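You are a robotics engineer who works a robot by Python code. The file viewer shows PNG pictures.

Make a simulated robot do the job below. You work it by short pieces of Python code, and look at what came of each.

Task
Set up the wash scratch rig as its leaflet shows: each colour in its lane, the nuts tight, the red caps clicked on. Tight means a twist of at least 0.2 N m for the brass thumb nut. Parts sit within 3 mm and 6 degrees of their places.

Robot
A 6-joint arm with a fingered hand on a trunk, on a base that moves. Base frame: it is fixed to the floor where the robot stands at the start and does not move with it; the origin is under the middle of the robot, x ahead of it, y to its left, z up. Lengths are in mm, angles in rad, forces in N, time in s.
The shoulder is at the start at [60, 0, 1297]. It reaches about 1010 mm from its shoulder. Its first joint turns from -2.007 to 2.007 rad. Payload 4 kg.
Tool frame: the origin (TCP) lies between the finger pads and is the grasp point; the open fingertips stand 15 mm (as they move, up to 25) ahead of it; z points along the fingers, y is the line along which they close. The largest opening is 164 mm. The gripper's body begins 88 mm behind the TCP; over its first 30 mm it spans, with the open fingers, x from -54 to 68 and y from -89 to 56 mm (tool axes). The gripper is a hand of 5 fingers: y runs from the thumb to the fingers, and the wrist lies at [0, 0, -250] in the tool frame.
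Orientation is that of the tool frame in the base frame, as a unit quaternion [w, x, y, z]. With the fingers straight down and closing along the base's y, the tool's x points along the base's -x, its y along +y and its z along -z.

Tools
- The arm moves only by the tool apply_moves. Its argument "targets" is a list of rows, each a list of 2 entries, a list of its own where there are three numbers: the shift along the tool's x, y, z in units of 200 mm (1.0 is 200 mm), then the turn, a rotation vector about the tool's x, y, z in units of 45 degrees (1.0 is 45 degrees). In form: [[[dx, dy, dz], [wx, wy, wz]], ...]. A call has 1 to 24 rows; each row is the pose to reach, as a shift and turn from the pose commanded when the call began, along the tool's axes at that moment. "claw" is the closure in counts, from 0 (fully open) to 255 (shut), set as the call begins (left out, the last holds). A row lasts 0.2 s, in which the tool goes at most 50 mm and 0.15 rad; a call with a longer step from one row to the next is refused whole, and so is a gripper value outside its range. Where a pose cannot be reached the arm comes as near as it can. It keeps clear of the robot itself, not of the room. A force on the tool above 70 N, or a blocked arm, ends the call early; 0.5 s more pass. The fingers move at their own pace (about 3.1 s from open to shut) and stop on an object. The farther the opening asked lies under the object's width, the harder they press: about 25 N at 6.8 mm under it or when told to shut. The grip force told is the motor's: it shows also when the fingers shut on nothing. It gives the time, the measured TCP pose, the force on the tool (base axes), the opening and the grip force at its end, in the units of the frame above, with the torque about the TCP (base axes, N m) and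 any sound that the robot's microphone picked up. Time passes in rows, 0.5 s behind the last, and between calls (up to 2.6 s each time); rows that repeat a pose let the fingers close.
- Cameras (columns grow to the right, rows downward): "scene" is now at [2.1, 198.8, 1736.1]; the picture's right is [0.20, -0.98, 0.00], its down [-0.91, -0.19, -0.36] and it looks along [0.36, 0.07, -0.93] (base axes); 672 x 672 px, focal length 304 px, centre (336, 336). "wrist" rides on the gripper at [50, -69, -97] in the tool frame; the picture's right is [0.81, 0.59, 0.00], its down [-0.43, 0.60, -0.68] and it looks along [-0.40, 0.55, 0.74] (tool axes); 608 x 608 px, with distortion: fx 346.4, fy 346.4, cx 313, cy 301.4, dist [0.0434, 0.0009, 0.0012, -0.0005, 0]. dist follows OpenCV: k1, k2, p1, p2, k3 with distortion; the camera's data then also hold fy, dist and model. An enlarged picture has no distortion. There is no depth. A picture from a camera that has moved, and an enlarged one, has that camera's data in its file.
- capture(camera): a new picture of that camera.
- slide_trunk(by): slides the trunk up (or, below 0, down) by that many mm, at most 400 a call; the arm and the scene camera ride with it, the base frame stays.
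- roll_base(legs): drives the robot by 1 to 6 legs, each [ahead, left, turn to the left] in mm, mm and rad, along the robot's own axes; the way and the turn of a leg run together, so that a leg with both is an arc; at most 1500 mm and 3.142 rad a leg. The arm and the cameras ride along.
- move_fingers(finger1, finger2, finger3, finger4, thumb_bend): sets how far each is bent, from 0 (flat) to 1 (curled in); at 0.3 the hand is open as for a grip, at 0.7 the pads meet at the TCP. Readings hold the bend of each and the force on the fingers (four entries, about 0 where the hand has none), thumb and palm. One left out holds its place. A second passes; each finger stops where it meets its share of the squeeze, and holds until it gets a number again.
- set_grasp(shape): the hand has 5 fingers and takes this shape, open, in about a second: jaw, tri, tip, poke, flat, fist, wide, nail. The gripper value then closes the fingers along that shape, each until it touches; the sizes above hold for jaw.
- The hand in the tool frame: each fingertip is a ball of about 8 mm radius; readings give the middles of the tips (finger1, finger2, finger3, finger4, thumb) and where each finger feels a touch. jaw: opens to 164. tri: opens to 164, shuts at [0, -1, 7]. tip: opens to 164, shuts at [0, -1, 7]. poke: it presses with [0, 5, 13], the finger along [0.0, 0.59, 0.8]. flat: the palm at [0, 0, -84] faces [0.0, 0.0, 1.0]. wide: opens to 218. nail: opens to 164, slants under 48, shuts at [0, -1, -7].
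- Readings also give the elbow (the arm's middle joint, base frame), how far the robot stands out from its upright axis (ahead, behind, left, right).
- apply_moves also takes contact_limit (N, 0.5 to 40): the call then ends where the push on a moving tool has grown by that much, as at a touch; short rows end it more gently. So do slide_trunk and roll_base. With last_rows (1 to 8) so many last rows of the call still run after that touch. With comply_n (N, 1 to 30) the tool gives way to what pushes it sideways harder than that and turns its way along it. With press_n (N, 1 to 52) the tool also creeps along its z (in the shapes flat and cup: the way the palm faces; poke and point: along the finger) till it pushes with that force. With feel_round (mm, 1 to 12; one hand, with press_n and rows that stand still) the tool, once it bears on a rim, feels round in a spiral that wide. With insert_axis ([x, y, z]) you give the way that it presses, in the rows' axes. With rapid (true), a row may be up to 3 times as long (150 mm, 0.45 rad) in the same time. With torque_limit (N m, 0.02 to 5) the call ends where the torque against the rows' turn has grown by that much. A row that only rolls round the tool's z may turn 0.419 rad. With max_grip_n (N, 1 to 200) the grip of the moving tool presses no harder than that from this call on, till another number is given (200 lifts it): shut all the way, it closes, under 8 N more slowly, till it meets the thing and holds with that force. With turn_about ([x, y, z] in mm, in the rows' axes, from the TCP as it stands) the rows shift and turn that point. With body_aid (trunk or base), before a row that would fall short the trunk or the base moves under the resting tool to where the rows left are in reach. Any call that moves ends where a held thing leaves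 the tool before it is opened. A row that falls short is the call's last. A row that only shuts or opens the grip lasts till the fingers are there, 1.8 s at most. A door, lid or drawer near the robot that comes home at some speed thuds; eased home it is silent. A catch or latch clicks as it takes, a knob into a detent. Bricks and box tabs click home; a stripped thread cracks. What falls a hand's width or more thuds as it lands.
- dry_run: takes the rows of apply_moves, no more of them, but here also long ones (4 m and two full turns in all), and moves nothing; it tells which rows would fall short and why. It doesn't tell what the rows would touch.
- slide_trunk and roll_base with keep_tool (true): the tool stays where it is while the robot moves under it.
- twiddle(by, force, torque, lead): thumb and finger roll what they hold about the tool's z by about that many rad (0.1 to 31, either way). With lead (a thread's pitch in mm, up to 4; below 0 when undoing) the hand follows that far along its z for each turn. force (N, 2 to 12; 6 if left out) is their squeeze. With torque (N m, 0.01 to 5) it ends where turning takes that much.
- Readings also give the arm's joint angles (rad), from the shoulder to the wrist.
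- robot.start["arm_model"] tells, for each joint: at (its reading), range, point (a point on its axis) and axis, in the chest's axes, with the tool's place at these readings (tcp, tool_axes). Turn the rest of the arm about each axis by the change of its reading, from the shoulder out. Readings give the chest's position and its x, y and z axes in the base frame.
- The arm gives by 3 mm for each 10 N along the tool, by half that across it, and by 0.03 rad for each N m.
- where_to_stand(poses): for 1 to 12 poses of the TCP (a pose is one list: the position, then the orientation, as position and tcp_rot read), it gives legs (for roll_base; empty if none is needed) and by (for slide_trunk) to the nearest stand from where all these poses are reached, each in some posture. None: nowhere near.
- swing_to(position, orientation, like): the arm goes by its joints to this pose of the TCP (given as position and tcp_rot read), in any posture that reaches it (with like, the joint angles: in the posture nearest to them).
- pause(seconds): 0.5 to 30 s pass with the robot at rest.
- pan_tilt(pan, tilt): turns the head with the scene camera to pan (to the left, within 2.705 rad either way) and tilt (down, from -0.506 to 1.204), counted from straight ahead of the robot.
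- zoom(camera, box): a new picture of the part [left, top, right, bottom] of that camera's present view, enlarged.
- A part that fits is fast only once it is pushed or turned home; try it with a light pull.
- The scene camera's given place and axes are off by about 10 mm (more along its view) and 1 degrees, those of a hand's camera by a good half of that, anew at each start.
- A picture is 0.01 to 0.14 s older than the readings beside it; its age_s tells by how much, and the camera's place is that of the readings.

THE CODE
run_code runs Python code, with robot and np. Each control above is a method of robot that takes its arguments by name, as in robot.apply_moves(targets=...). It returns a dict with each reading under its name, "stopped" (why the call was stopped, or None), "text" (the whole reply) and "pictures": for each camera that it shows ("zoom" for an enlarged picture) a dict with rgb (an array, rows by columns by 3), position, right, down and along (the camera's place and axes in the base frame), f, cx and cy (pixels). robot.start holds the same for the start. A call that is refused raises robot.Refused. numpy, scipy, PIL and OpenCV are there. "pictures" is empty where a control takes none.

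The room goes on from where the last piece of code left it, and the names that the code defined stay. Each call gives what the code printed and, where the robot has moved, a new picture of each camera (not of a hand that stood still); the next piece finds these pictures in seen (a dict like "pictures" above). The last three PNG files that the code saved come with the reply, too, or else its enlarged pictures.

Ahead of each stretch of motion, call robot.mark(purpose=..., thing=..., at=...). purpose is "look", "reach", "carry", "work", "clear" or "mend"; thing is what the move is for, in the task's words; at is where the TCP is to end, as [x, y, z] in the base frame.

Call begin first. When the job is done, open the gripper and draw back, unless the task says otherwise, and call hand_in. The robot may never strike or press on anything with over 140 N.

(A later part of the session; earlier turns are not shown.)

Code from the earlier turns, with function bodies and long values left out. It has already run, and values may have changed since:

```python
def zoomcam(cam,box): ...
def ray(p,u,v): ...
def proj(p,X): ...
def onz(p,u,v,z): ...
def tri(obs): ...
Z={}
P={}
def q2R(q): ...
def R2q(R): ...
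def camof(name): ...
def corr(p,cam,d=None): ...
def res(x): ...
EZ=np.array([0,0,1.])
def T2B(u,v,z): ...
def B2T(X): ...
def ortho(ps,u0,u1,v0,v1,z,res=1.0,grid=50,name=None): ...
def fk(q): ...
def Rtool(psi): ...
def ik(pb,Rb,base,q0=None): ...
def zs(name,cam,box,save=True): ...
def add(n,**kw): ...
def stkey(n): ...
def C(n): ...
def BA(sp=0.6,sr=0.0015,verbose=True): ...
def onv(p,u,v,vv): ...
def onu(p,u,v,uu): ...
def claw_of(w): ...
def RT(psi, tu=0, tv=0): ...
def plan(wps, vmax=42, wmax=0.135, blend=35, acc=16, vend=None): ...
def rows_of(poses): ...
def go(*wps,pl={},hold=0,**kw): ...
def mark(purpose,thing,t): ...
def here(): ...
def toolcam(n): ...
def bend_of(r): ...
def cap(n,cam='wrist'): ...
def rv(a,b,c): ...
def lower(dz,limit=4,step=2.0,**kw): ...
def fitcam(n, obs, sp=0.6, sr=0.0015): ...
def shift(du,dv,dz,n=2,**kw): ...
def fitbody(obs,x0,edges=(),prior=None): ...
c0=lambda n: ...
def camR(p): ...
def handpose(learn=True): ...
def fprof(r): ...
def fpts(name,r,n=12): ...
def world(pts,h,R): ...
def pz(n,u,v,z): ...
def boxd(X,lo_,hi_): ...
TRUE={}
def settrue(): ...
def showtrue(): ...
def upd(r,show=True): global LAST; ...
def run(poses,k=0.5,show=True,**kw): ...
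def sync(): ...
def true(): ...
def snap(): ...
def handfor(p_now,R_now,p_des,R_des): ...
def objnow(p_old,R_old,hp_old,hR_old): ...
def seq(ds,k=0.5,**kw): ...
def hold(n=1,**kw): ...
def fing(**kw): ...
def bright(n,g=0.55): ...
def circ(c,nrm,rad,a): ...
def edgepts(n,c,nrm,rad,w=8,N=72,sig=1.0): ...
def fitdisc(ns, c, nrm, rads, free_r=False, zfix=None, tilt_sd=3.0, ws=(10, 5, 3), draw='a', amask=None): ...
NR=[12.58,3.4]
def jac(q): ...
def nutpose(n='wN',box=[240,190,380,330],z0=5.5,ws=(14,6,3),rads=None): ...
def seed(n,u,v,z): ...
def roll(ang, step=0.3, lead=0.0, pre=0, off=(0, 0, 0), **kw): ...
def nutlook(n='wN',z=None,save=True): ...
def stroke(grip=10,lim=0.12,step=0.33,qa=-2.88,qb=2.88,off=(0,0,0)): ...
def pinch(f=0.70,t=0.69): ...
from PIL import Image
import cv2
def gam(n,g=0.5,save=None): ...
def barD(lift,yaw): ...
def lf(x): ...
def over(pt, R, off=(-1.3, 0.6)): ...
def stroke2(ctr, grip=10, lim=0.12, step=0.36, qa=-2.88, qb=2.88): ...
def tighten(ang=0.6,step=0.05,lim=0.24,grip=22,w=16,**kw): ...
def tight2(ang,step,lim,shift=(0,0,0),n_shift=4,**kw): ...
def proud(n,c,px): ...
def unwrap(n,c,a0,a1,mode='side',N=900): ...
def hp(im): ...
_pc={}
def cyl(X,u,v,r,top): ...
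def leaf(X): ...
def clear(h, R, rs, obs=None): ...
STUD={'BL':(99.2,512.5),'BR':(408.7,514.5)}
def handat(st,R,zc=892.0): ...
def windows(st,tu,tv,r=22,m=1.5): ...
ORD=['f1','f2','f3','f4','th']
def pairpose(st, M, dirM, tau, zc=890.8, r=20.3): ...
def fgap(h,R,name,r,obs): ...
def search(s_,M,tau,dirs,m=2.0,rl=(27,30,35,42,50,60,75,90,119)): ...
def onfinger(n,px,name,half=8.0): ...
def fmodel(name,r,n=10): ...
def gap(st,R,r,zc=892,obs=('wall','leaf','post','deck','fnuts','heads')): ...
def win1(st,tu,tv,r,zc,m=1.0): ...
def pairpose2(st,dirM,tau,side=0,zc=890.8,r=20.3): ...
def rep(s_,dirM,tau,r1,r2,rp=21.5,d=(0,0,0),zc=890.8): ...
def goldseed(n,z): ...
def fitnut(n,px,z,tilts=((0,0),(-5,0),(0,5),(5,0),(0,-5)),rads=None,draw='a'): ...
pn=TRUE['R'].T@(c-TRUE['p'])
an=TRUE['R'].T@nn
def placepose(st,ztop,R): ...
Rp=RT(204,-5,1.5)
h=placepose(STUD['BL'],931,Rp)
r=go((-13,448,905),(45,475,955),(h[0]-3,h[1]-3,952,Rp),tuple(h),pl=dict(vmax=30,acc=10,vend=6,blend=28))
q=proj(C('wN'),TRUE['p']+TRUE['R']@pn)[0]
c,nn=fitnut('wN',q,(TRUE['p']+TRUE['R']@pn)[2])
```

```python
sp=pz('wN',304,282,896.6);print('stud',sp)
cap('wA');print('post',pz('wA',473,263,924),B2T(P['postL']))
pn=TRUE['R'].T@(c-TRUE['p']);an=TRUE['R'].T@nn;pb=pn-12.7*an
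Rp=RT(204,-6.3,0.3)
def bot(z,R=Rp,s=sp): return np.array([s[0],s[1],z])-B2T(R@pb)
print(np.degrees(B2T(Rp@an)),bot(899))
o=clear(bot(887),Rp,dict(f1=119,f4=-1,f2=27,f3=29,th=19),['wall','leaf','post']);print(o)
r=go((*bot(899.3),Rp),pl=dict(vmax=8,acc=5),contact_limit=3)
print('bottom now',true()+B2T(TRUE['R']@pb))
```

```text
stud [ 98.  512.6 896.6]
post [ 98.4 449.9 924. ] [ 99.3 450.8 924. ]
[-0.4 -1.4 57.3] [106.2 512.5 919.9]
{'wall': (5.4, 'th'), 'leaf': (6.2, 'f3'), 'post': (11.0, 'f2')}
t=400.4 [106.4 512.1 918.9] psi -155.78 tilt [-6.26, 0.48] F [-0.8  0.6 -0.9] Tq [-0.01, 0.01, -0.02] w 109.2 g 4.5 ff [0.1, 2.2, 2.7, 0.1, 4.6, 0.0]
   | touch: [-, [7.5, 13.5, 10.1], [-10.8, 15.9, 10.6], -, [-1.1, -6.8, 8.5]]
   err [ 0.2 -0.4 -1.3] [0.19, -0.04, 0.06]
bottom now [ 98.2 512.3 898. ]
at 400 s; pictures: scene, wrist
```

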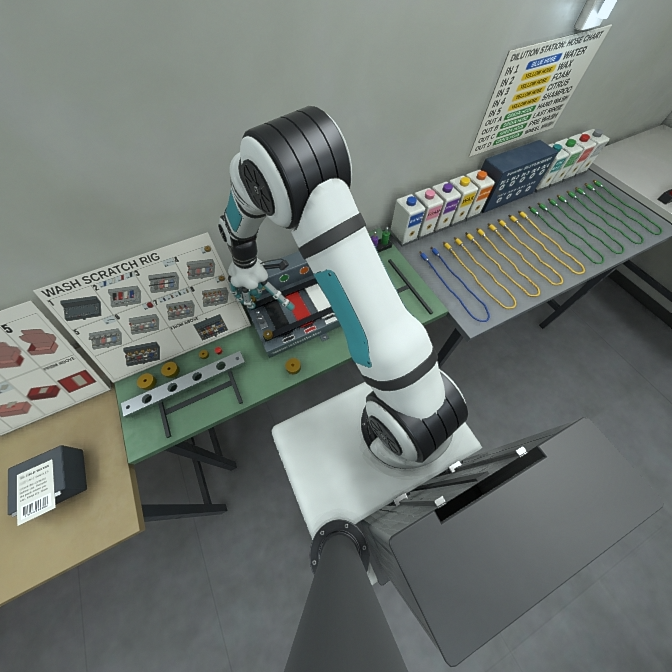

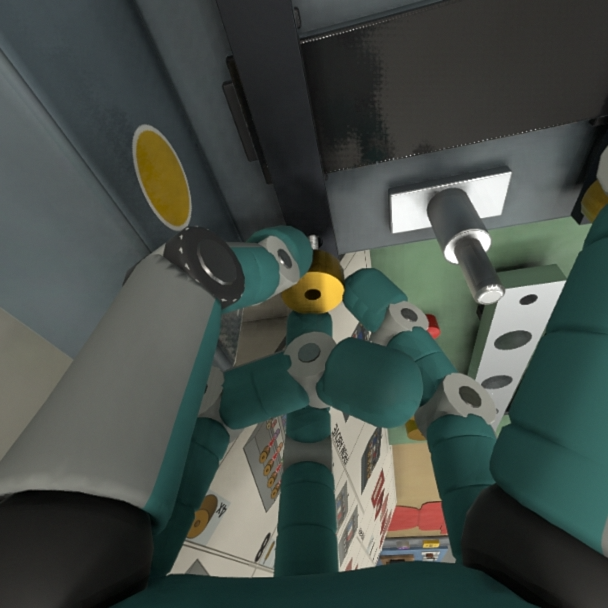

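```python
r=go((*bot(883.5),Rp),pl=dict(vmax=3.5,acc=4),contact_limit=2.5)
print('bottom now',true()+B2T(TRUE['R']@pb),r['fingertips'])
zs('wN','wrist',[240,190,380,330])
```

```text
t=401.5 [104.9 512.4 915.3] psi -155.77 tilt [-6.32, 0.37] F [-0.4 -0.4 -0.4] Tq [-0.02, 0.01, 0.04] w 108.7 g 3.8 ff [0.0, 2.1, 2.0, 0.0, 3.3, 0.0]
   | touch: [-, [8.2, 13.8, 10.0], [-11.6, 14.5, 9.9], -, [-1.2, -8.2, 7.7]]
   | stopped in row 3: the force on the tool changed by as much as was asked; the commanded pose now lies on the row's line, as far along as the tool got
bottom now [ 96.7 512.6 894.5] [[119.2, -37.4, -17.1], [13.1, 16.7, 11.4], [-15.3, 20.3, 10.8], [20.2, 6.9, -46.9], [-0.8, -13.6, 6.5]]
at 402 s; pictures: scene, wrist, wN.png
```

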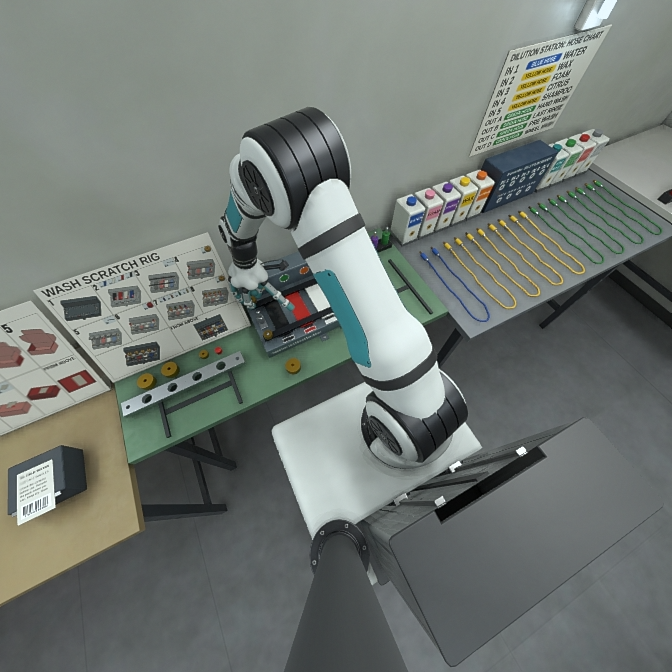

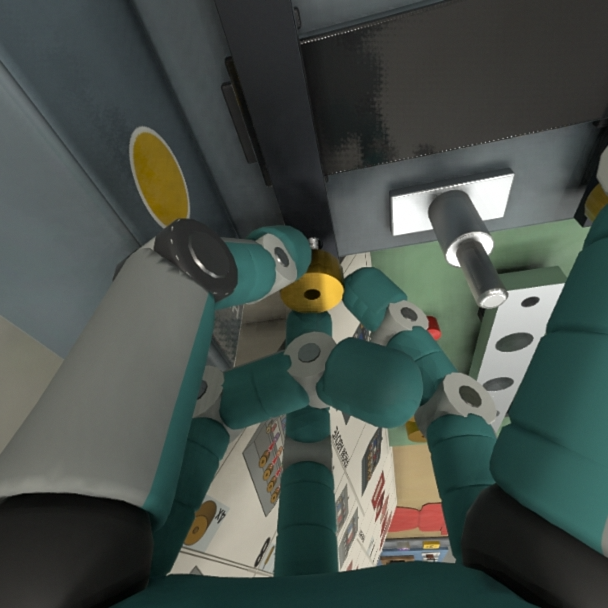

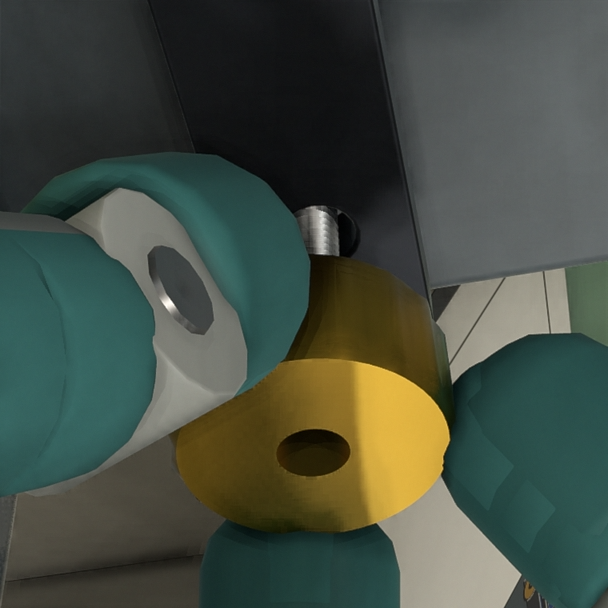

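```python
c,nn=fitnut('wN',(313,452),906.5)
print('bottom',B2T(c-12.7*nn))
zs('wA','wrist',[440,250,540,350],False)
cp,_=fitdisc('wA',T2B(98.4,450,924),EZ,[3.6],ws=(14,6,3),zfix=(924,0.1),tilt_sd=0.2,free_r=True,draw='b')
print(proj(C('wN'),[T2B(98,512.6,z) for z in (879.6,885,896.6)]))
```

```text
disc [ 97.2 512.4 907.6] lean [-3.0, -1.6] r [12.58, 3.4] inl 0.92
  in tool [-2.7  6.2  8.5] [-2.7  9. ]
bottom [ 97.9 512.8 894.9]
  disc [ 98.6 449.9 924. ] lean [-5.2, 0.0] r [4.01] inl 0.59
[[306.2 249.4]
 [306.8 283.9]
 [308.3 363.6]]
at 402 s; pictures: a.png, b.png
```

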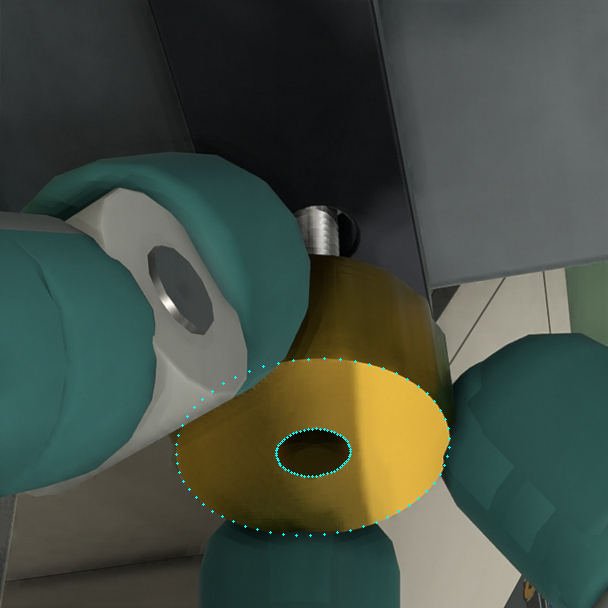

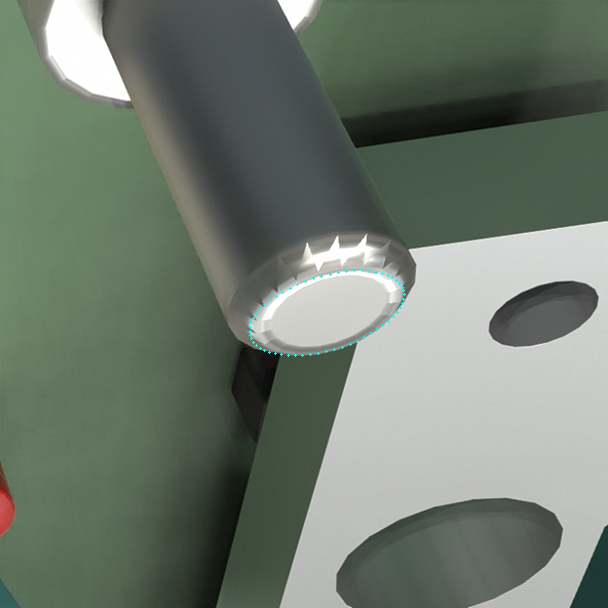

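```python
print(pz('wN',327,232,879.6))
pn=TRUE['R'].T@(c-TRUE['p']);an=TRUE['R'].T@nn;pb=pn-12.7*an
sp=np.array([98.7,512.2,0]);Rp=RT(204,-7.5,0)
h1=np.array([*sp[:2],906.0])-B2T(Rp@pn);print(h1,true())
r=go((*h1,Rp),tuple(h1-[0,0,9.5]),pl=dict(vmax=3,acc=4,blend=1),contact_limit=2.5)
print('top now',true()+B2T(TRUE['R']@pn),r['fingertips'])
zs('wN','wrist',[240,190,380,330])
```

```text
[ 99.8 510.1 879.6]
[106.6 512.2 913.6] [104.9 512.4 915.3]
t=403.2 [107.7 511.6 903.6] psi -155.80 tilt [-7.38, -0.36] F [-1.7  0.8 -1.9] Tq [0.01, -0.0, 0.01] w 109.2 g 3.6 ff [0.0, 1.8, 3.0, 0.0, 3.1, 0.0]
   | touch: [-, [6.8, 13.1, 9.1], [-10.2, 15.8, 11.0], -, [-1.0, -7.2, 8.8]]
   | stopped in row 4: the force on the tool changed by as much as was asked; the commanded pose now lies on the row's line, as far along as the tool got
top now [ 99.8 511.5 896. ] [[119.2, -37.4, -17.1], [13.3, 17.5, 10.5], [-14.9, 21.0, 11.9], [20.2, 6.9, -46.9], [0.0, -13.3, 7.1]]
at 403 s; pictures: scene, wrist, wN.png
```

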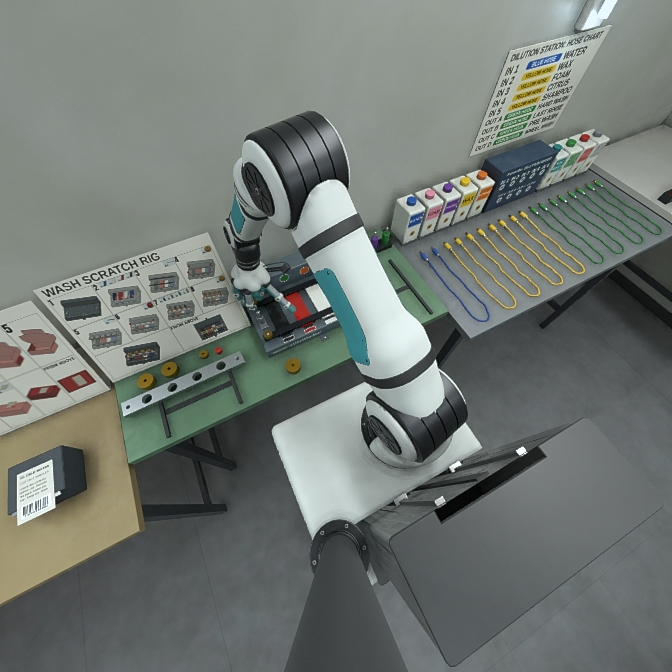

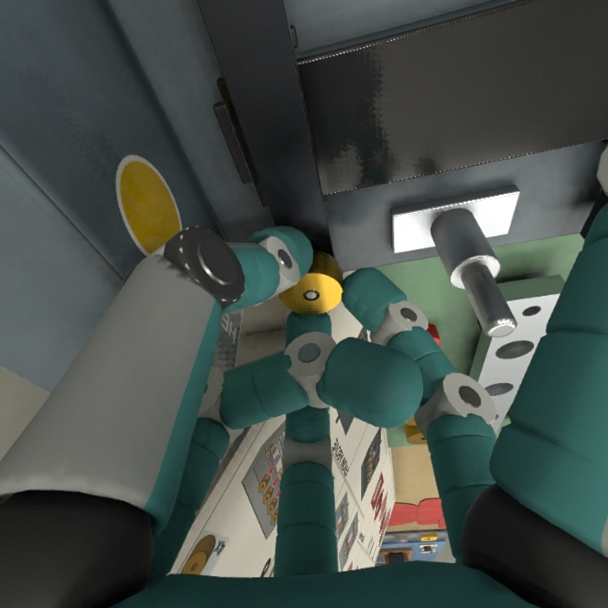

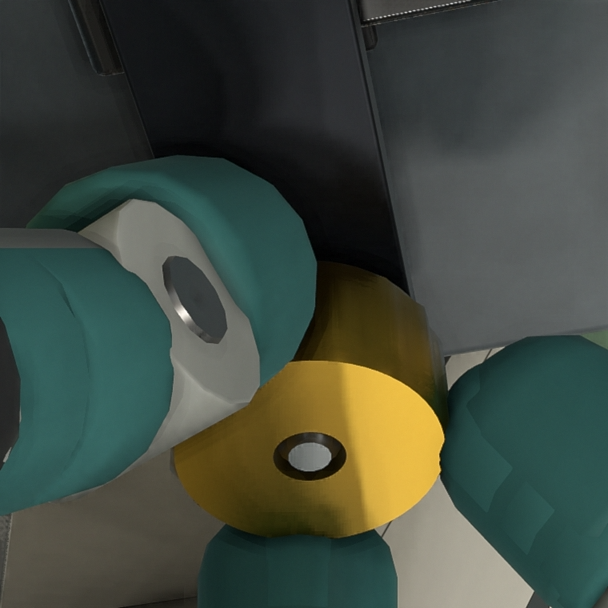

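```python
mark('work','rear-left thumb nut',(103,510,898))
r=fing(thumb_bend=0.648,finger2=0.585,finger3=0.612)
TIPS={k:np.array(v) for k,v in zip(ORD,r['fingertips'])}
def loop(st,R,zc,dl=3.0,ph=((24,0),(9,1),(-9,1),(-27,1),(-43,1),(-53,-0.2)),dc=20.2,rot=0):
    # hand positions for one round: thumb strokes the right side toward me, finger 3 the left side away from me
    A=B2T(R@TIPS['th']);B=B2T(R@TIPS['f3']);e=(A-B)[:2];e/=np.linalg.norm(e);a0=np.degrees(np.arctan2(e[1],e[0]))+rot;z=zc-(A[2]+B[2])/2;out=[]
    for f,k in ph:
        a=np.radians(a0+f);rho=dc-dl*k;out.append([st[0]+rho*np.cos(a)-A[0],st[1]+rho*np.sin(a)-A[1],z])
    ks=[k for f,k in ph]
    for (f,_),k in zip(ph[::-1],ks[::-1]):
        a=np.radians(a0+180-f);rho=dc-dl*k;out.append([st[0]+rho*np.cos(a)-B[0],st[1]+rho*np.sin(a)-B[1],z])
    return np.array(out)
def radii(): return dict(f1=119,f4=-1,**{k:float(np.hypot(*TIPS[k][:2])) for k in ('f2','f3','th')})
def worst(hs,R,obs=('wall','leaf','post','fnuts','deck','bars')):
    os=[clear(h,R,radii(),obs) for h in hs];return {k:min(o[k] for o in os) for k in obs}
print(radii())
for psi in (200,204,208):
    for tu,tv in ((0,6),(0,9),(-2,9),(0,12)):
        R=RT(psi,tu,tv);hs=loop(STUD['BL'],R,891.3);print(psi,tu,tv,worst(hs,R),np.round([B2T(R@TIPS[k])[2]+hs[0,2] for k in ('th','f3','f2')],1))
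```

```text
t=404.5 [108.  511.7 903.7] psi -155.80 tilt [-7.37, -0.38] F [ 0.3  0.4 -0.2] Tq [-0.01, 0.02, 0.01] w 108.0 g 0.1 ff [0.1, 0.0, 0.1, 0.1, 0.0, 0.0]
   | mean force: [-0.31, 0.54, -0.23]
   tips [[119.2, -37.4, -17.1], [16.7, 23.2, 10.8], [-20.1, 26.8, 12.4], [20.2, 6.9, -46.9], [0.6, -20.7, 6.7]] [0.0, 0.59, 0.56, 1.0, 0.65]
{'f1': 119, 'f4': -1, 'f2': 28.585485827601392, 'f3': 33.5, 'th': 20.708693826506778}
200 0 6 {'wall': (5.1, 'f4'), 'leaf': (-4.8, 'f3'), 'post': (-9.4, 'f2'), 'fnuts': (36.7, 'f2'), 'deck': (13.2, 'th'), 'bars': (5.0, 'th')} [894.  888.6 886.7]
200 0 9 {'wall': (7.6, 'f4'), 'leaf': (-4.6, 'f3'), 'post': (-9.5, 'f2'), 'fnuts': (34.3, 'f2'), 'deck': (13.2, 'th'), 'bars': (5.0, 'th')} [893.9 888.7 885.1]
200 -2 9 {'wall': (7.5, 'f4'), 'leaf': (-4.0, 'f3'), 'post': (-9.5, 'f2'), 'fnuts': (34.4, 'f2'), 'deck': (12.3, 'th'), 'bars': (4.1, 'th')} [893.  889.6 885.4]
200 0 12 {'wall': (10.2, 'f4'), 'leaf': (-4.4, 'f3'), 'post': (-9.6, 'f2'), 'fnuts': (31.6, 'f2'), 'deck': (13.1, 'th'), 'bars': (4.9, 'th')} [893.8 888.8 883.5]
204 0 6 {'wall': (5.3, 'f4'), 'leaf': (-3.1, 'f3'), 'post': (-9.7, 'f2'), 'fnuts': (35.6, 'f2'), 'deck': (13.4, 'th'), 'bars': (5.2, 'th')} [894.2 888.4 886.7]
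204 0 9 {'wall': (7.8, 'f4'), 'leaf': (-3.0, 'f3'), 'post': (-9.7, 'f2'), 'fnuts': (32.9, 'f2'), 'deck': (13.4, 'th'), 'bars': (5.2, 'f3')} [894.1 888.5 885. ]
204 -2 9 {'wall': (7.7, 'f4'), 'leaf': (-2.5, 'f3'), 'post': (-9.7, 'f2'), 'fnuts': (33.1, 'f2'), 'deck': (12.5, 'th'), 'bars': (4.3, 'th')} [893.2 889.4 885.3]
204 0 12 {'wall': (10.4, 'f4'), 'leaf': (-3.0, 'f3'), 'post': (-9.7, 'f2'), 'fnuts': (30.0, 'f2'), 'deck': (13.5, 'th'), 'bars': (5.2, 'f3')} [894.1 888.5 883.3]
208 0 6 {'wall': (4.4, 'th'), 'leaf': (-1.3, 'f3'), 'post': (-9.9, 'f2'), 'fnuts': (35.1, 'f2'), 'deck': (13.6, 'th'), 'bars': (5.1, 'f3')} [894.3 888.3 886.6]
208 0 9 {'wall': (6.8, 'th'), 'leaf': (-1.3, 'f3'), 'post': (-9.9, 'f2'), 'fnuts': (32.2, 'f2'), 'deck': (13.7, 'th'), 'bars': (4.9, 'f3')} [894.4 888.2 884.9]
208 -2 9 {'wall': (6.4, 'th'), 'leaf': (-0.8, 'f3'), 'post': (-9.9, 'f2'), 'fnuts': (32.5, 'f2'), 'deck': (12.8, 'th'), 'bars': (4.6, 'th')} [893.5 889.1 885.1]
208 0 12 {'wall': (9.1, 'th'), 'leaf': (-1.3, 'f3'), 'post': (-9.8, 'f2'), 'fnuts': (29.1, 'f2'), 'deck': (13.8, 'th'), 'bars': (4.8, 'f3')} [894.5 888.1 883.3]
at 404 s; pictures: scene, wrist
```

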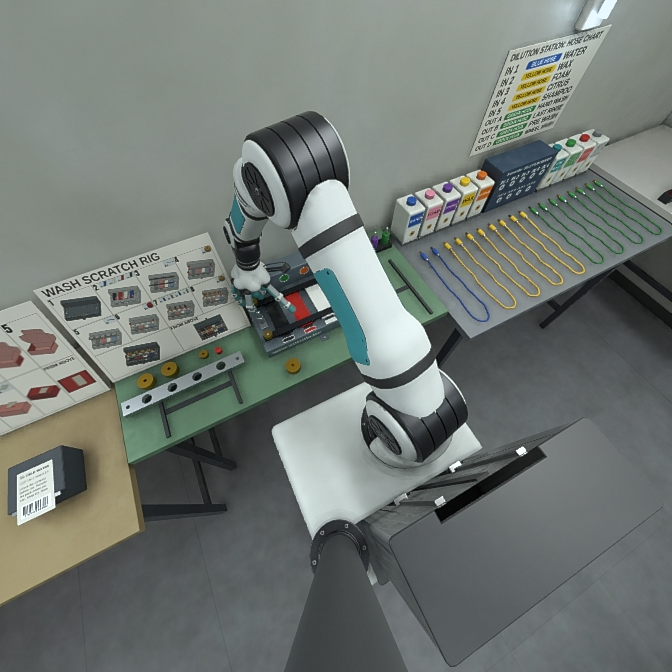

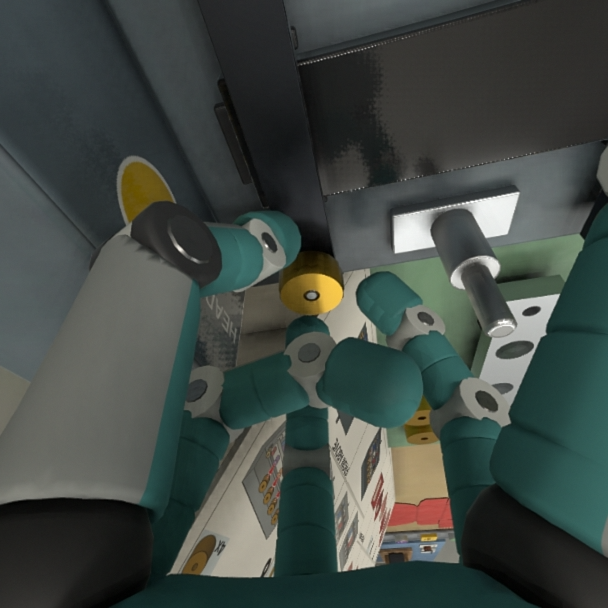

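```python
r=fing(finger2=0,finger3=0.612)
r=upd(robot.pause(seconds=3.2));print(r['fingertips'],r['bend'])
TIPS={k:np.array(v) for k,v in zip(ORD,r['fingertips'])}
def radii(): return dict(f1=119,f4=-1,f2=119,**{k:float(np.hypot(*TIPS[k][:2])) for k in ('f3','th')})
print(radii(),np.linalg.norm(TIPS['th']-TIPS['f3']))
for psi in (200,204,208,212):
    for tu,tv in ((0,6),(0,9),(-3,9)):
        R=RT(psi,tu,tv);hs=loop(STUD['BL'],R,891.3);print(psi,tu,tv,worst(hs,R),np.round([B2T(R@TIPS[k])[2]+hs[0,2] for k in ('th','f3','f2')],1))
```

```text
t=405.8 [107.9 511.8 903.7] psi -155.80 tilt [-7.37, -0.37] F [-0.4  0.6  0.1] Tq [0.01, 0.01, -0.03] w 107.7 g 0.1 ff [0.0, 0.0, 0.0, 0.1, 0.1, 0.0]
   | mean force: [0.13, 0.01, -0.06]
   tips [[119.2, -37.4, -17.1], [29.0, 39.1, 14.3], [-17.0, 23.1, 8.3], [20.2, 6.9, -46.9], [-0.7, -19.7, 6.5]] [0.0, 0.49, 0.59, 1.0, 0.64]
t=409.0 [107.7 511.8 903.7] psi -155.79 tilt [-7.39, -0.37] F [-0.3 -0.1  0.2] Tq [0.01, 0.01, -0.01] w 107.7 g 0.2 ff [0.1, 0.1, 0.5, 0.0, 0.1, 0.1]
   | mean force: [-0.42, 0.45, 0.3]
   | touch: [-, -, [-12.2, 16.4, 9.6], -, -]
[[119.2, -37.4, -17.1], [63.0, 86.8, -3.3], [-16.1, 22.3, 7.4], [20.2, 6.9, -46.9], [-0.7, -19.7, 6.5]] [0.0, 0.16, 0.61, 1.0, 0.64]
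{'f1': 119, 'f4': -1, 'f2': 119, 'f3': 27.504545078950134, 'th': 19.712432625122652} 44.74337939852107
200 0 6 {'wall': (3.1, 'f4'), 'leaf': (-3.3, 'f3'), 'post': (9.8, 'f4'), 'fnuts': (32.6, 'f2'), 'deck': (10.7, 'th'), 'bars': (2.5, 'th')} [891.7 890.9 891.4]
200 0 9 {'wall': (5.7, 'f4'), 'leaf': (-2.9, 'f3'), 'post': (7.2, 'f4'), 'fnuts': (30.0, 'f2'), 'deck': (10.6, 'th'), 'bars': (2.4, 'th')} [891.7 890.9 886.4]
200 -3 9 {'wall': (5.6, 'f4'), 'leaf': (-2.0, 'f3'), 'post': (6.5, 'f4'), 'fnuts': (29.8, 'f2'), 'deck': (9.5, 'th'), 'bars': (1.3, 'th')} [890.6 892.  889.3]
204 0 6 {'wall': (2.8, 'f4'), 'leaf': (-1.7, 'f3'), 'post': (9.2, 'f4'), 'fnuts': (25.1, 'f2'), 'deck': (10.8, 'th'), 'bars': (2.6, 'f3')} [891.9 890.7 891. ]
204 0 9 {'wall': (5.4, 'f4'), 'leaf': (-1.4, 'f3'), 'post': (6.5, 'f4'), 'fnuts': (22.3, 'f2'), 'deck': (10.9, 'th'), 'bars': (2.5, 'f3')} [892.  890.6 885.8]
204 -3 9 {'wall': (5.3, 'f4'), 'leaf': (-0.5, 'f3'), 'post': (6.1, 'f4'), 'fnuts': (22.3, 'f2'), 'deck': (9.7, 'th'), 'bars': (1.5, 'th')} [890.8 891.8 888.3]
208 0 6 {'wall': (2.6, 'f4'), 'leaf': (-0.0, 'f3'), 'post': (9.0, 'f4'), 'fnuts': (17.8, 'f2'), 'deck': (11.0, 'th'), 'bars': (2.4, 'f3')} [892.1 890.5 890.7]
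208 0 9 {'wall': (5.2, 'f4'), 'leaf': (0.1, 'f3'), 'post': (6.4, 'f4'), 'fnuts': (14.8, 'f2'), 'deck': (11.1, 'th'), 'bars': (2.3, 'f3')} [892.2 890.4 885.3]
208 -3 9 {'wall': (5.2, 'f4'), 'leaf': (0.9, 'f3'), 'post': (6.2, 'f4'), 'fnuts': (14.8, 'f2'), 'deck': (10.0, 'th'), 'bars': (1.8, 'th')} [891.1 891.5 887.5]
212 0 6 {'wall': (0.4, 'th'), 'leaf': (1.6, 'f3'), 'post': (9.3, 'f4'), 'fnuts': (10.5, 'f2'), 'deck': (11.2, 'th'), 'bars': (2.3, 'f3')} [892.2 890.4 890.4]
212 0 9 {'wall': (2.8, 'th'), 'leaf': (1.6, 'f3'), 'post': (6.7, 'f4'), 'fnuts': (7.5, 'f2'), 'deck': (11.4, 'th'), 'bars': (2.1, 'f3')} [892.5 890.1 884.9]
212 -3 9 {'wall': (2.3, 'th'), 'leaf': (2.3, 'f3'), 'post': (6.7, 'f4'), 'fnuts': (7.5, 'f2'), 'deck': (10.2, 'th'), 'bars': (2.0, 'th')} [891.3 891.3 886.7]
at 409 s; pictures: scene, wrist
```

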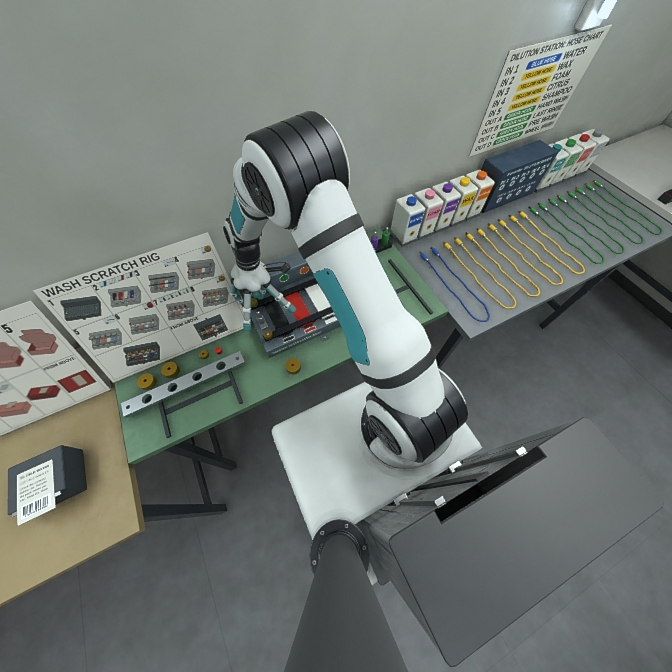

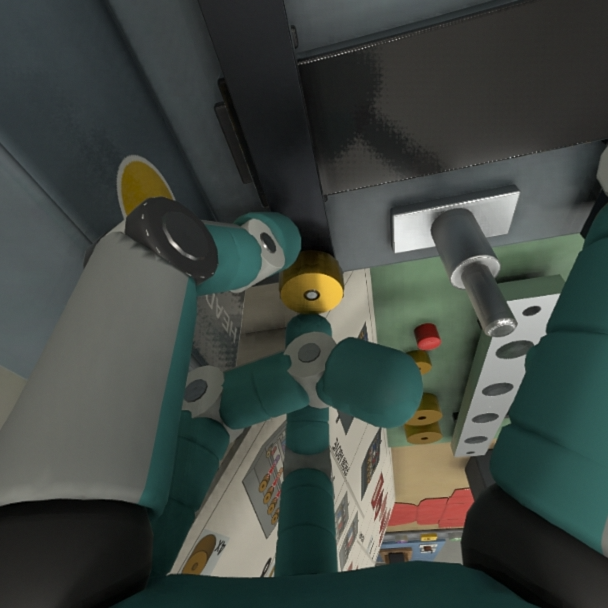

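```python
PH=((12,0),(-2,1),(-18,1),(-33,1),(-48,1),(-58,-0.2))
Rs=RT(207,-3,8.5);stp=(98.9,512.0)
hs=loop(stp,Rs,892.6,ph=PH);print(worst(hs,Rs));print(hs)
mid=(hs[0]+hs[-1])/2
r=go((*mid,Rs),pl=dict(vmax=6,acc=6),max_grip_n=16)
zs('w_0','wrist',[240,190,380,330],False);c0,_=fitnut('w_0',proj(C('w_0'),T2B(*stp,896))[0],896,draw=None)
r=run([(T2B(*h),Rs) for h in hs[:4]]);print(r['fingertips'])
zs('w_1','wrist',[240,190,380,330])
```

```text
{'wall': (9.4, 'f4'), 'leaf': (5.2, 'f3'), 'post': (6.3, 'f4'), 'fnuts': (17.0, 'f2'), 'deck': (11.2, 'th'), 'bars': (3.0, 'th')}
[[101.1 508.  898.2]
 [ 99.1 503.  898.2]
 [ 98.9 498.2 898.2]
 [ 97.4 493.9 898.2]
 [ 94.9 490.2 898.2]
 [ 95.  485.3 898.2]
 [117.6 488.  898.2]
 [116.5 492.8 898.2]
 [113.2 495.8 898.2]
 [110.8 499.6 898.2]
 [109.4 504.2 898.2]
 [106.3 508.7 898.2]]
t=409.9 [103.3 510.6 901.1] psi -153.43 tilt [-2.9, 8.6] F [-0.1  0.2  0.2] Tq [0.02, 0.0, 0.01] w 107.7 g 0.1 ff [0.0, 0.0, 0.1, 0.0, 0.1, 0.0]
   err [-0.4  2.2  3. ] [0.09, -0.04, -0.34]
  disc [105.  511.1 902.9] lean [-6.7, 1.7] r [12.58, 3.4] inl 0.66
  in tool [-0.  -1.8 -1.7] [-13.4   4. ]
t=411.2 [100.3 493.1 897.6] psi -153.10 tilt [-3.05, 8.62] F [ 2.9  0.4 -0.8] Tq [0.01, -0.02, -0.03] w 107.9 g 1.8 ff [0.0, 0.0, 0.0, 0.0, 3.7, 0.0]
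   | touch: [-, -, -, -, [-3.6, -14.5, 6.6]]
   err [ 2.9 -0.8 -0.6] [0.12, 0.06, -0.01]
[[119.2, -37.4, -17.1], [68.5, 94.6, -10.9], [-15.1, 21.3, 7.6], [20.2, 6.9, -46.9], [-0.2, -18.3, 6.6]]
at 411 s; pictures: scene, wrist, w_1.png
```

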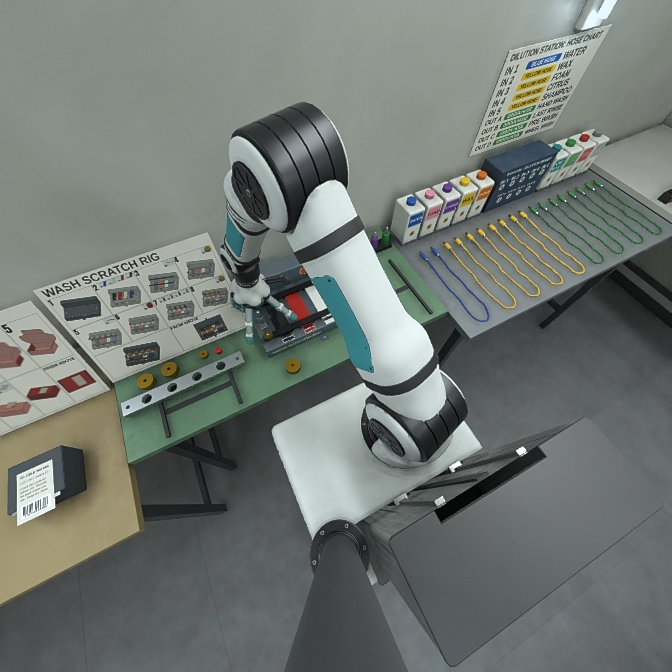

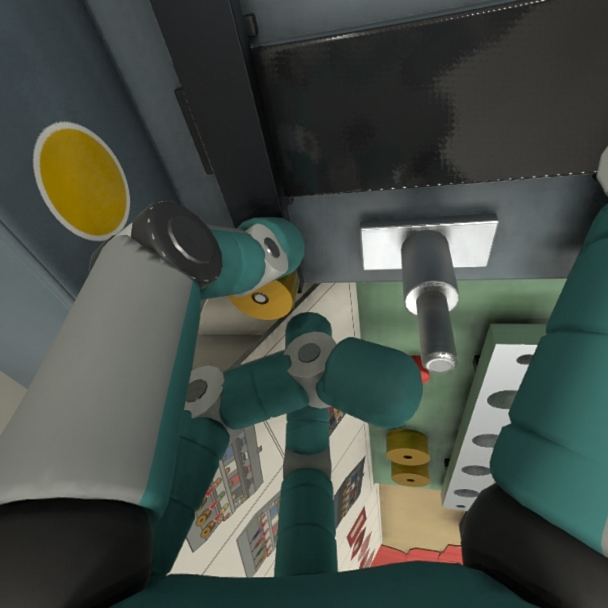

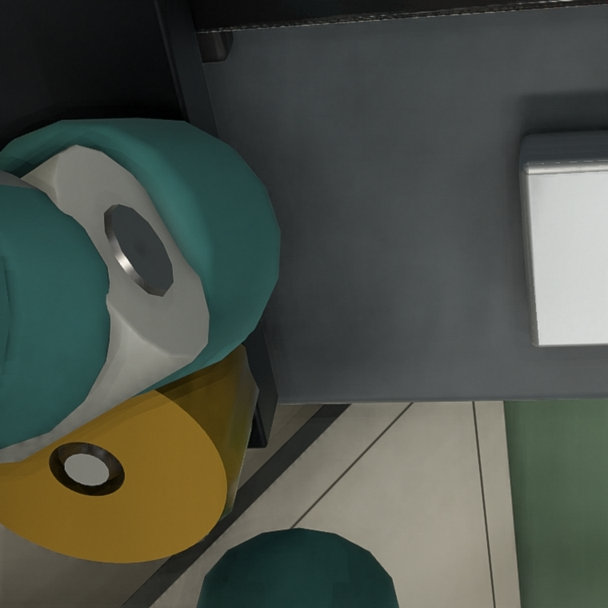

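```python
TIPS['th']=np.array([-0.3,-18.7,6.6]);TIPS['f3']=np.array([-15.5,21.6,7.5])
hs=loop(stp,Rs,892.6,dl=4.5,ph=PH)
def spin(hs,R,start,n,**kw):
    ps=[(T2B(*hs[(start+i)%len(hs)]),R) for i in range(n)];return run(ps,k=0.3,**kw)
r=spin(hs,Rs,4,19);print(r['fingertips'])
zs('wN','wrist',[240,190,380,330])
```

```text
t=415.6 [108.4 503.4 898.9] psi -153.10 tilt [-3.17, 8.6] F [-2.7 -1.1  0.9] Tq [-0.01, 0.04, 0.04] w 107.5 g 1.0 ff [0.0, 0.0, 3.2, 0.1, 0.1, 0.0]
   | touch: [-, -, [-18.1, 14.6, 6.5], -, -]
   err [-1.6 -1.4  0.5] [0.1, 0.18, -0.0]
[[119.2, -37.4, -17.1], [68.5, 94.6, -10.9], [-19.7, 19.8, 6.0], [20.2, 6.9, -46.9], [-0.8, -20.4, 6.5]]
at 416 s; pictures: scene, wrist, wN.png
```

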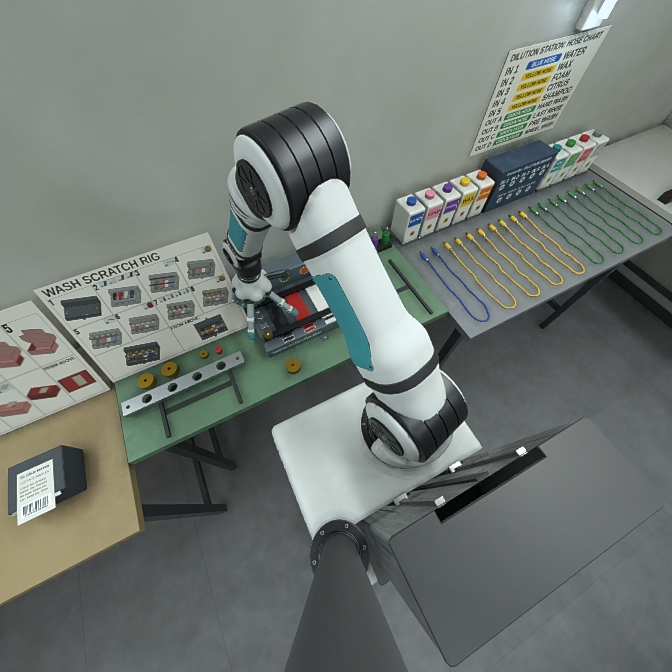

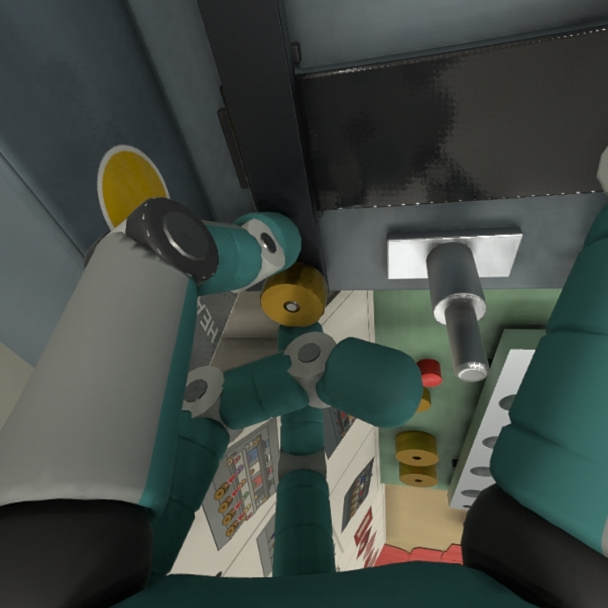

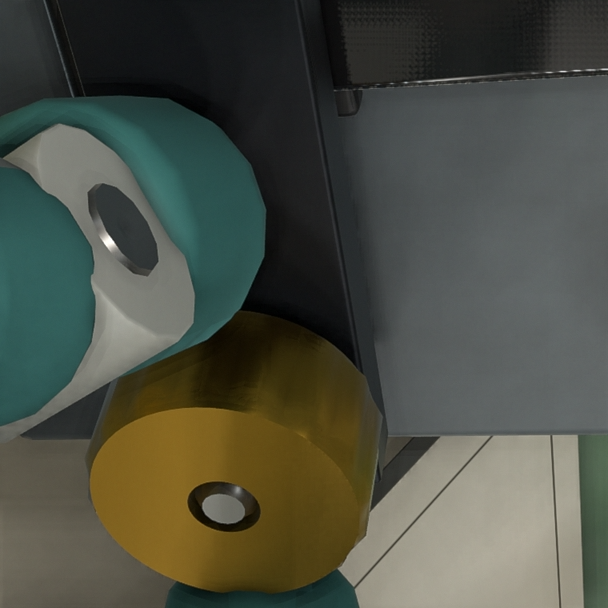

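```python
def protr(n,st,ztop,show=True):
    import io,contextlib
    best=None
    with contextlib.redirect_stdout(io.StringIO()) as f:
        for du,dv in ((0,0),(1.5,0),(-1.5,0),(0,1.5),(0,-1.5)):
            f.seek(0);f.truncate();c,nn=fitdisc(n,T2B(st[0]+du,st[1]+dv,ztop),EZ,[12.58],ws=(14,7,3,2),tilt_sd=0.1,draw=None);q=float(f.getvalue().split('inl')[1])
            if best is None or q>best[0]: best=(q,c)
    q,c=best;g=cv2.GaussianBlur(Z[n]['rgb'].astype('f4').mean(2),(0,0),0.8);cs=C(n);a=np.linspace(0,6.283,48,endpoint=False)
    samp=lambda X:(lambda p:cv2.remap(g,p[:,:1].astype('f4'),p[:,1:].astype('f4'),cv2.INTER_LINEAR).ravel())(proj(cs,X))
    hh=np.arange(-1,5.5,0.03);sc=[]
    for h in hh:
        i1=samp(circ(c+h*EZ,EZ,1.65,a));i0=samp(circ(c+h*EZ,EZ,0.9,a));o=samp(circ(c+h*EZ,EZ,2.15,a));m=np.median(i0)
        sc.append(np.minimum(np.abs(o-m),20).mean()-2*np.minimum(np.abs(i1-m),20).mean()-np.minimum(np.abs(i0-m),20).mean())
    h=hh[int(np.argmax(cv2.GaussianBlur(np.array(sc)[:,None],(1,7),0)))]
    im=Z[n]['rgb'].copy()
    for X in (circ(c,EZ,12.58,a),circ(c+h*EZ,EZ,1.9,a[::3])):
        for p in proj(cs,X): cv2.circle(im,(int(round(p[0])),int(round(p[1]))),1,(0,255,255),-1)
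    Image.fromarray(im).save('a.png');print('  nut',B2T(c),'inl',q,'stud proud by %.2f'%h);return h,c
protr('wN',stp,896)
hs=loop(stp,Rs,892.3,dl=6.0,ph=PH);print(worst(hs,Rs))
r=spin(hs,Rs,11,48);print(r['fingertips'])
zs('wN','wrist',[225,215,365,355],False);protr('wN',stp,895);
```

```text
nut [ 98.9 512.3 895.5] inl 0.94 stud proud by 0.20
{'wall': (9.0, 'f4'), 'leaf': (5.4, 'f3'), 'post': (6.4, 'f4'), 'fnuts': (16.7, 'f2'), 'deck': (11.0, 'th'), 'bars': (2.8, 'th')}
t=420.9 [109.5 505.9 899.4] psi -152.87 tilt [-3.16, 8.58] F [-3.5 -2.8 -0.4] Tq [-0.05, 0.01, 0.09] w 107.5 g 1.7 ff [0.0, 0.0, 3.6, 0.1, 0.1, 0.0]
   | touch: [-, -, [-16.6, 17.0, 7.8], -, -]
   err [-1.9  0.9  1.3] [0.1, 0.14, 0.22]
t=426.3 [109.9 503.4 897.7] psi -153.01 tilt [-3.24, 8.47] F [-3.3 -2.   0.3] Tq [0.0, 0.01, 0.11] w 107.6 g 2.1 ff [0.1, 0.1, 3.4, 0.0, 0.0, 0.0]
   | touch: [-, -, [-16.3, 17.9, 7.5], -, -]
   err [-1.6 -1.6 -0.4] [-0.02, 0.24, 0.09]
[[119.2, -37.4, -17.1], [68.5, 94.6, -10.9], [-17.7, 23.3, 6.5], [20.2, 6.9, -46.9], [-0.8, -20.4, 6.5]]
  nut [ 98.2 512.6 895.4] inl 0.97 stud proud by 1.49
at 427 s; pictures: scene, wrist, a.png
```

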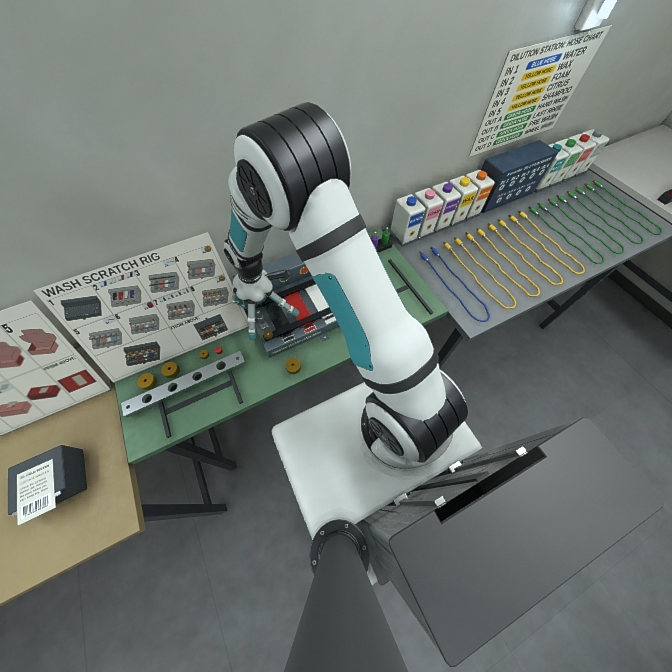

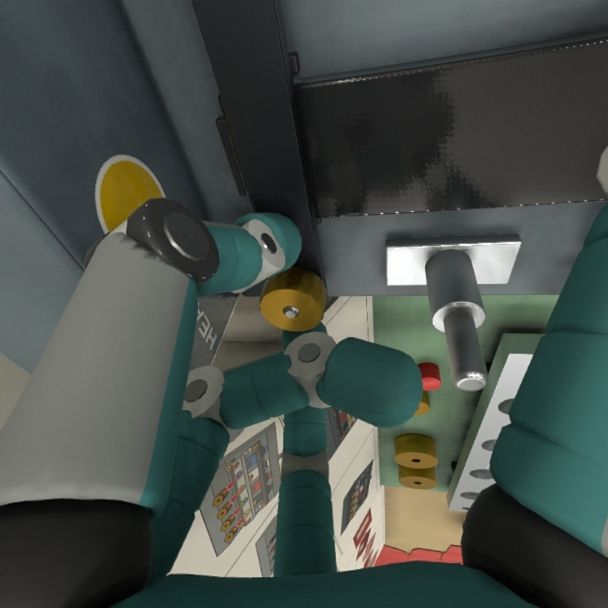

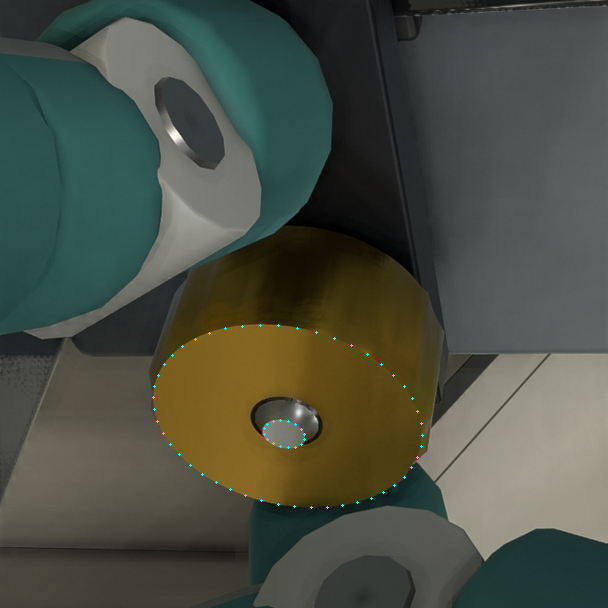

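```python
for zc in (891.8,891.2,890.8):
    hs=loop(stp,Rs,zc,dl=6.0,ph=PH)
    r=spin(hs,Rs,11,24)
    if r['stopped']: break
zs('wN','wrist',[225,215,365,355],False);protr('wN',stp,893.3);
```

```text
t=431.9 [110.3 504.9 898.5] psi -153.02 tilt [-3.03, 8.41] F [-4.9 -2.5 -0.5] Tq [-0.05, 0.01, 0.11] w 107.7 g 2.6 ff [0.0, 0.0, 5.6, 0.1, 0.0, 0.0]
   | touch: [-, -, [-15.2, 19.0, 7.8], -, -]
   err [-1.1 -0.1  1. ] [-0.08, 0.04, 0.07]
t=437.3 [111.1 504.4 896.4] psi -152.98 tilt [-2.98, 8.51] F [-5.3 -2.8  0.5] Tq [-0.02, 0.02, 0.12] w 107.7 g 3.3 ff [0.0, 0.0, 5.6, 0.0, 0.0, 0.0]
   | touch: [-, -, [-14.3, 19.8, 7.3], -, -]
   err [-0.4 -0.6 -0.6] [0.02, -0.02, 0.11]
t=442.6 [110.4 503.2 897.9] psi -153.06 tilt [-2.85, 8.57] F [-3.  -2.7  0.7] Tq [0.0, 0.03, 0.08] w 107.7 g 2.2 ff [0.0, 0.0, 4.3, 0.0, 0.0, 0.0]
   | touch: [-, -, [-14.8, 19.3, 8.4], -, -]
   err [-1.1 -1.8  1.4] [0.07, -0.14, 0.04]
  nut [ 97.9 511.5 894.9] inl 0.97 stud proud by 2.84
at 443 s; pictures: scene, wrist, a.png
```

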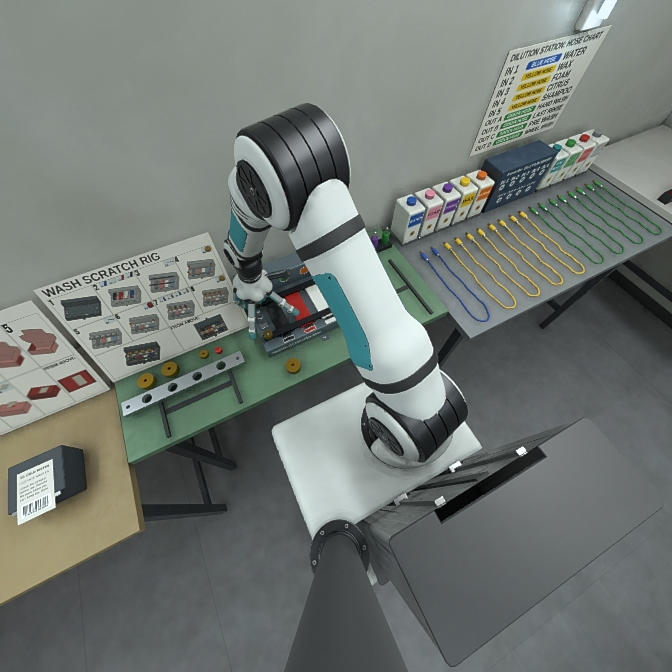

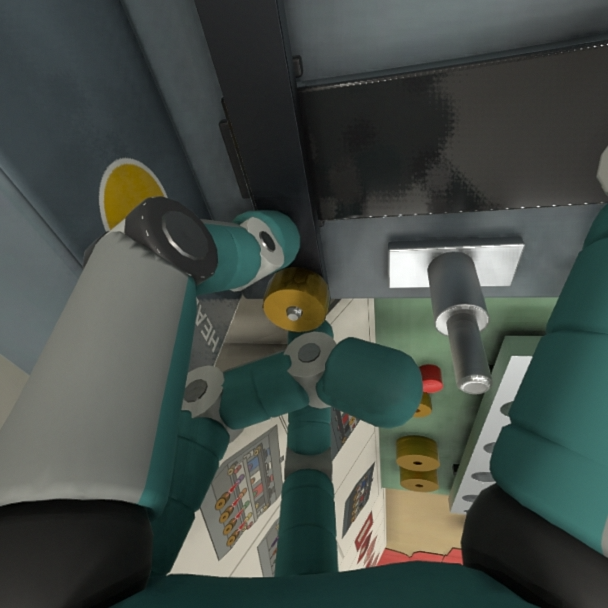

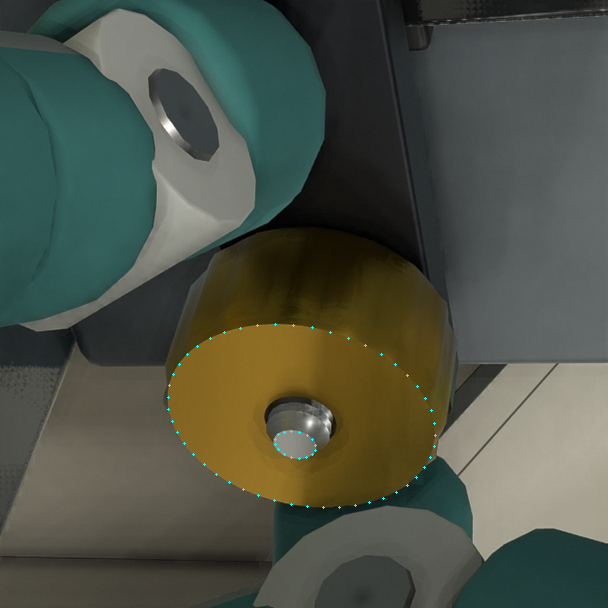

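```python
zs('s_0','scene',[315,245,365,295],False)
hs=loop(stp,Rs,890.8,dl=6.0,ph=PH)
r=spin(hs,Rs,11,36)
zs('wN','wrist',[225,215,365,355],False);protr('wN',stp,893.6);
zs('s_1','scene',[315,245,365,295],False)
Image.fromarray((255*(np.hstack([Z['s_0']['rgb'],Z['s_1']['rgb']])/255.)**0.6).astype('u1')).save('b.png')
```

```text
t=447.4 [ 97.1 491.4 895.2] psi -153.42 tilt [-2.69, 8.34] F [ 7.1 -1.5 -1.5] Tq [-0.01, -0.04, -0.12] w 107.2 g 3.3 ff [0.0, 0.1, 0.0, 0.1, 7.3, 0.0]
   | touch: [-, -, -, -, [-4.4, -17.4, 7.0]]
   err [ 3.8 -1.4 -1.4] [-0.18, -0.26, -0.34]
t=451.6 [111.  503.2 897. ] psi -152.86 tilt [-3.05, 8.34] F [-4.5 -4.7  0.9] Tq [-0.02, -0.05, 0.11] w 107.6 g 3.9 ff [0.0, 0.0, 5.7, 0.0, 2.3, 0.0]
   | touch: [-, -, [-13.6, 18.8, 7.5], -, [5.0, -20.4, 15.9]]
   err [-0.5 -1.8  0.4] [-0.15, 0.03, 0.23]
  nut [ 99.2 512.  893.4] inl 0.96 stud proud by 3.53
at 452 s; pictures: scene, wrist, a.png, b.png
```

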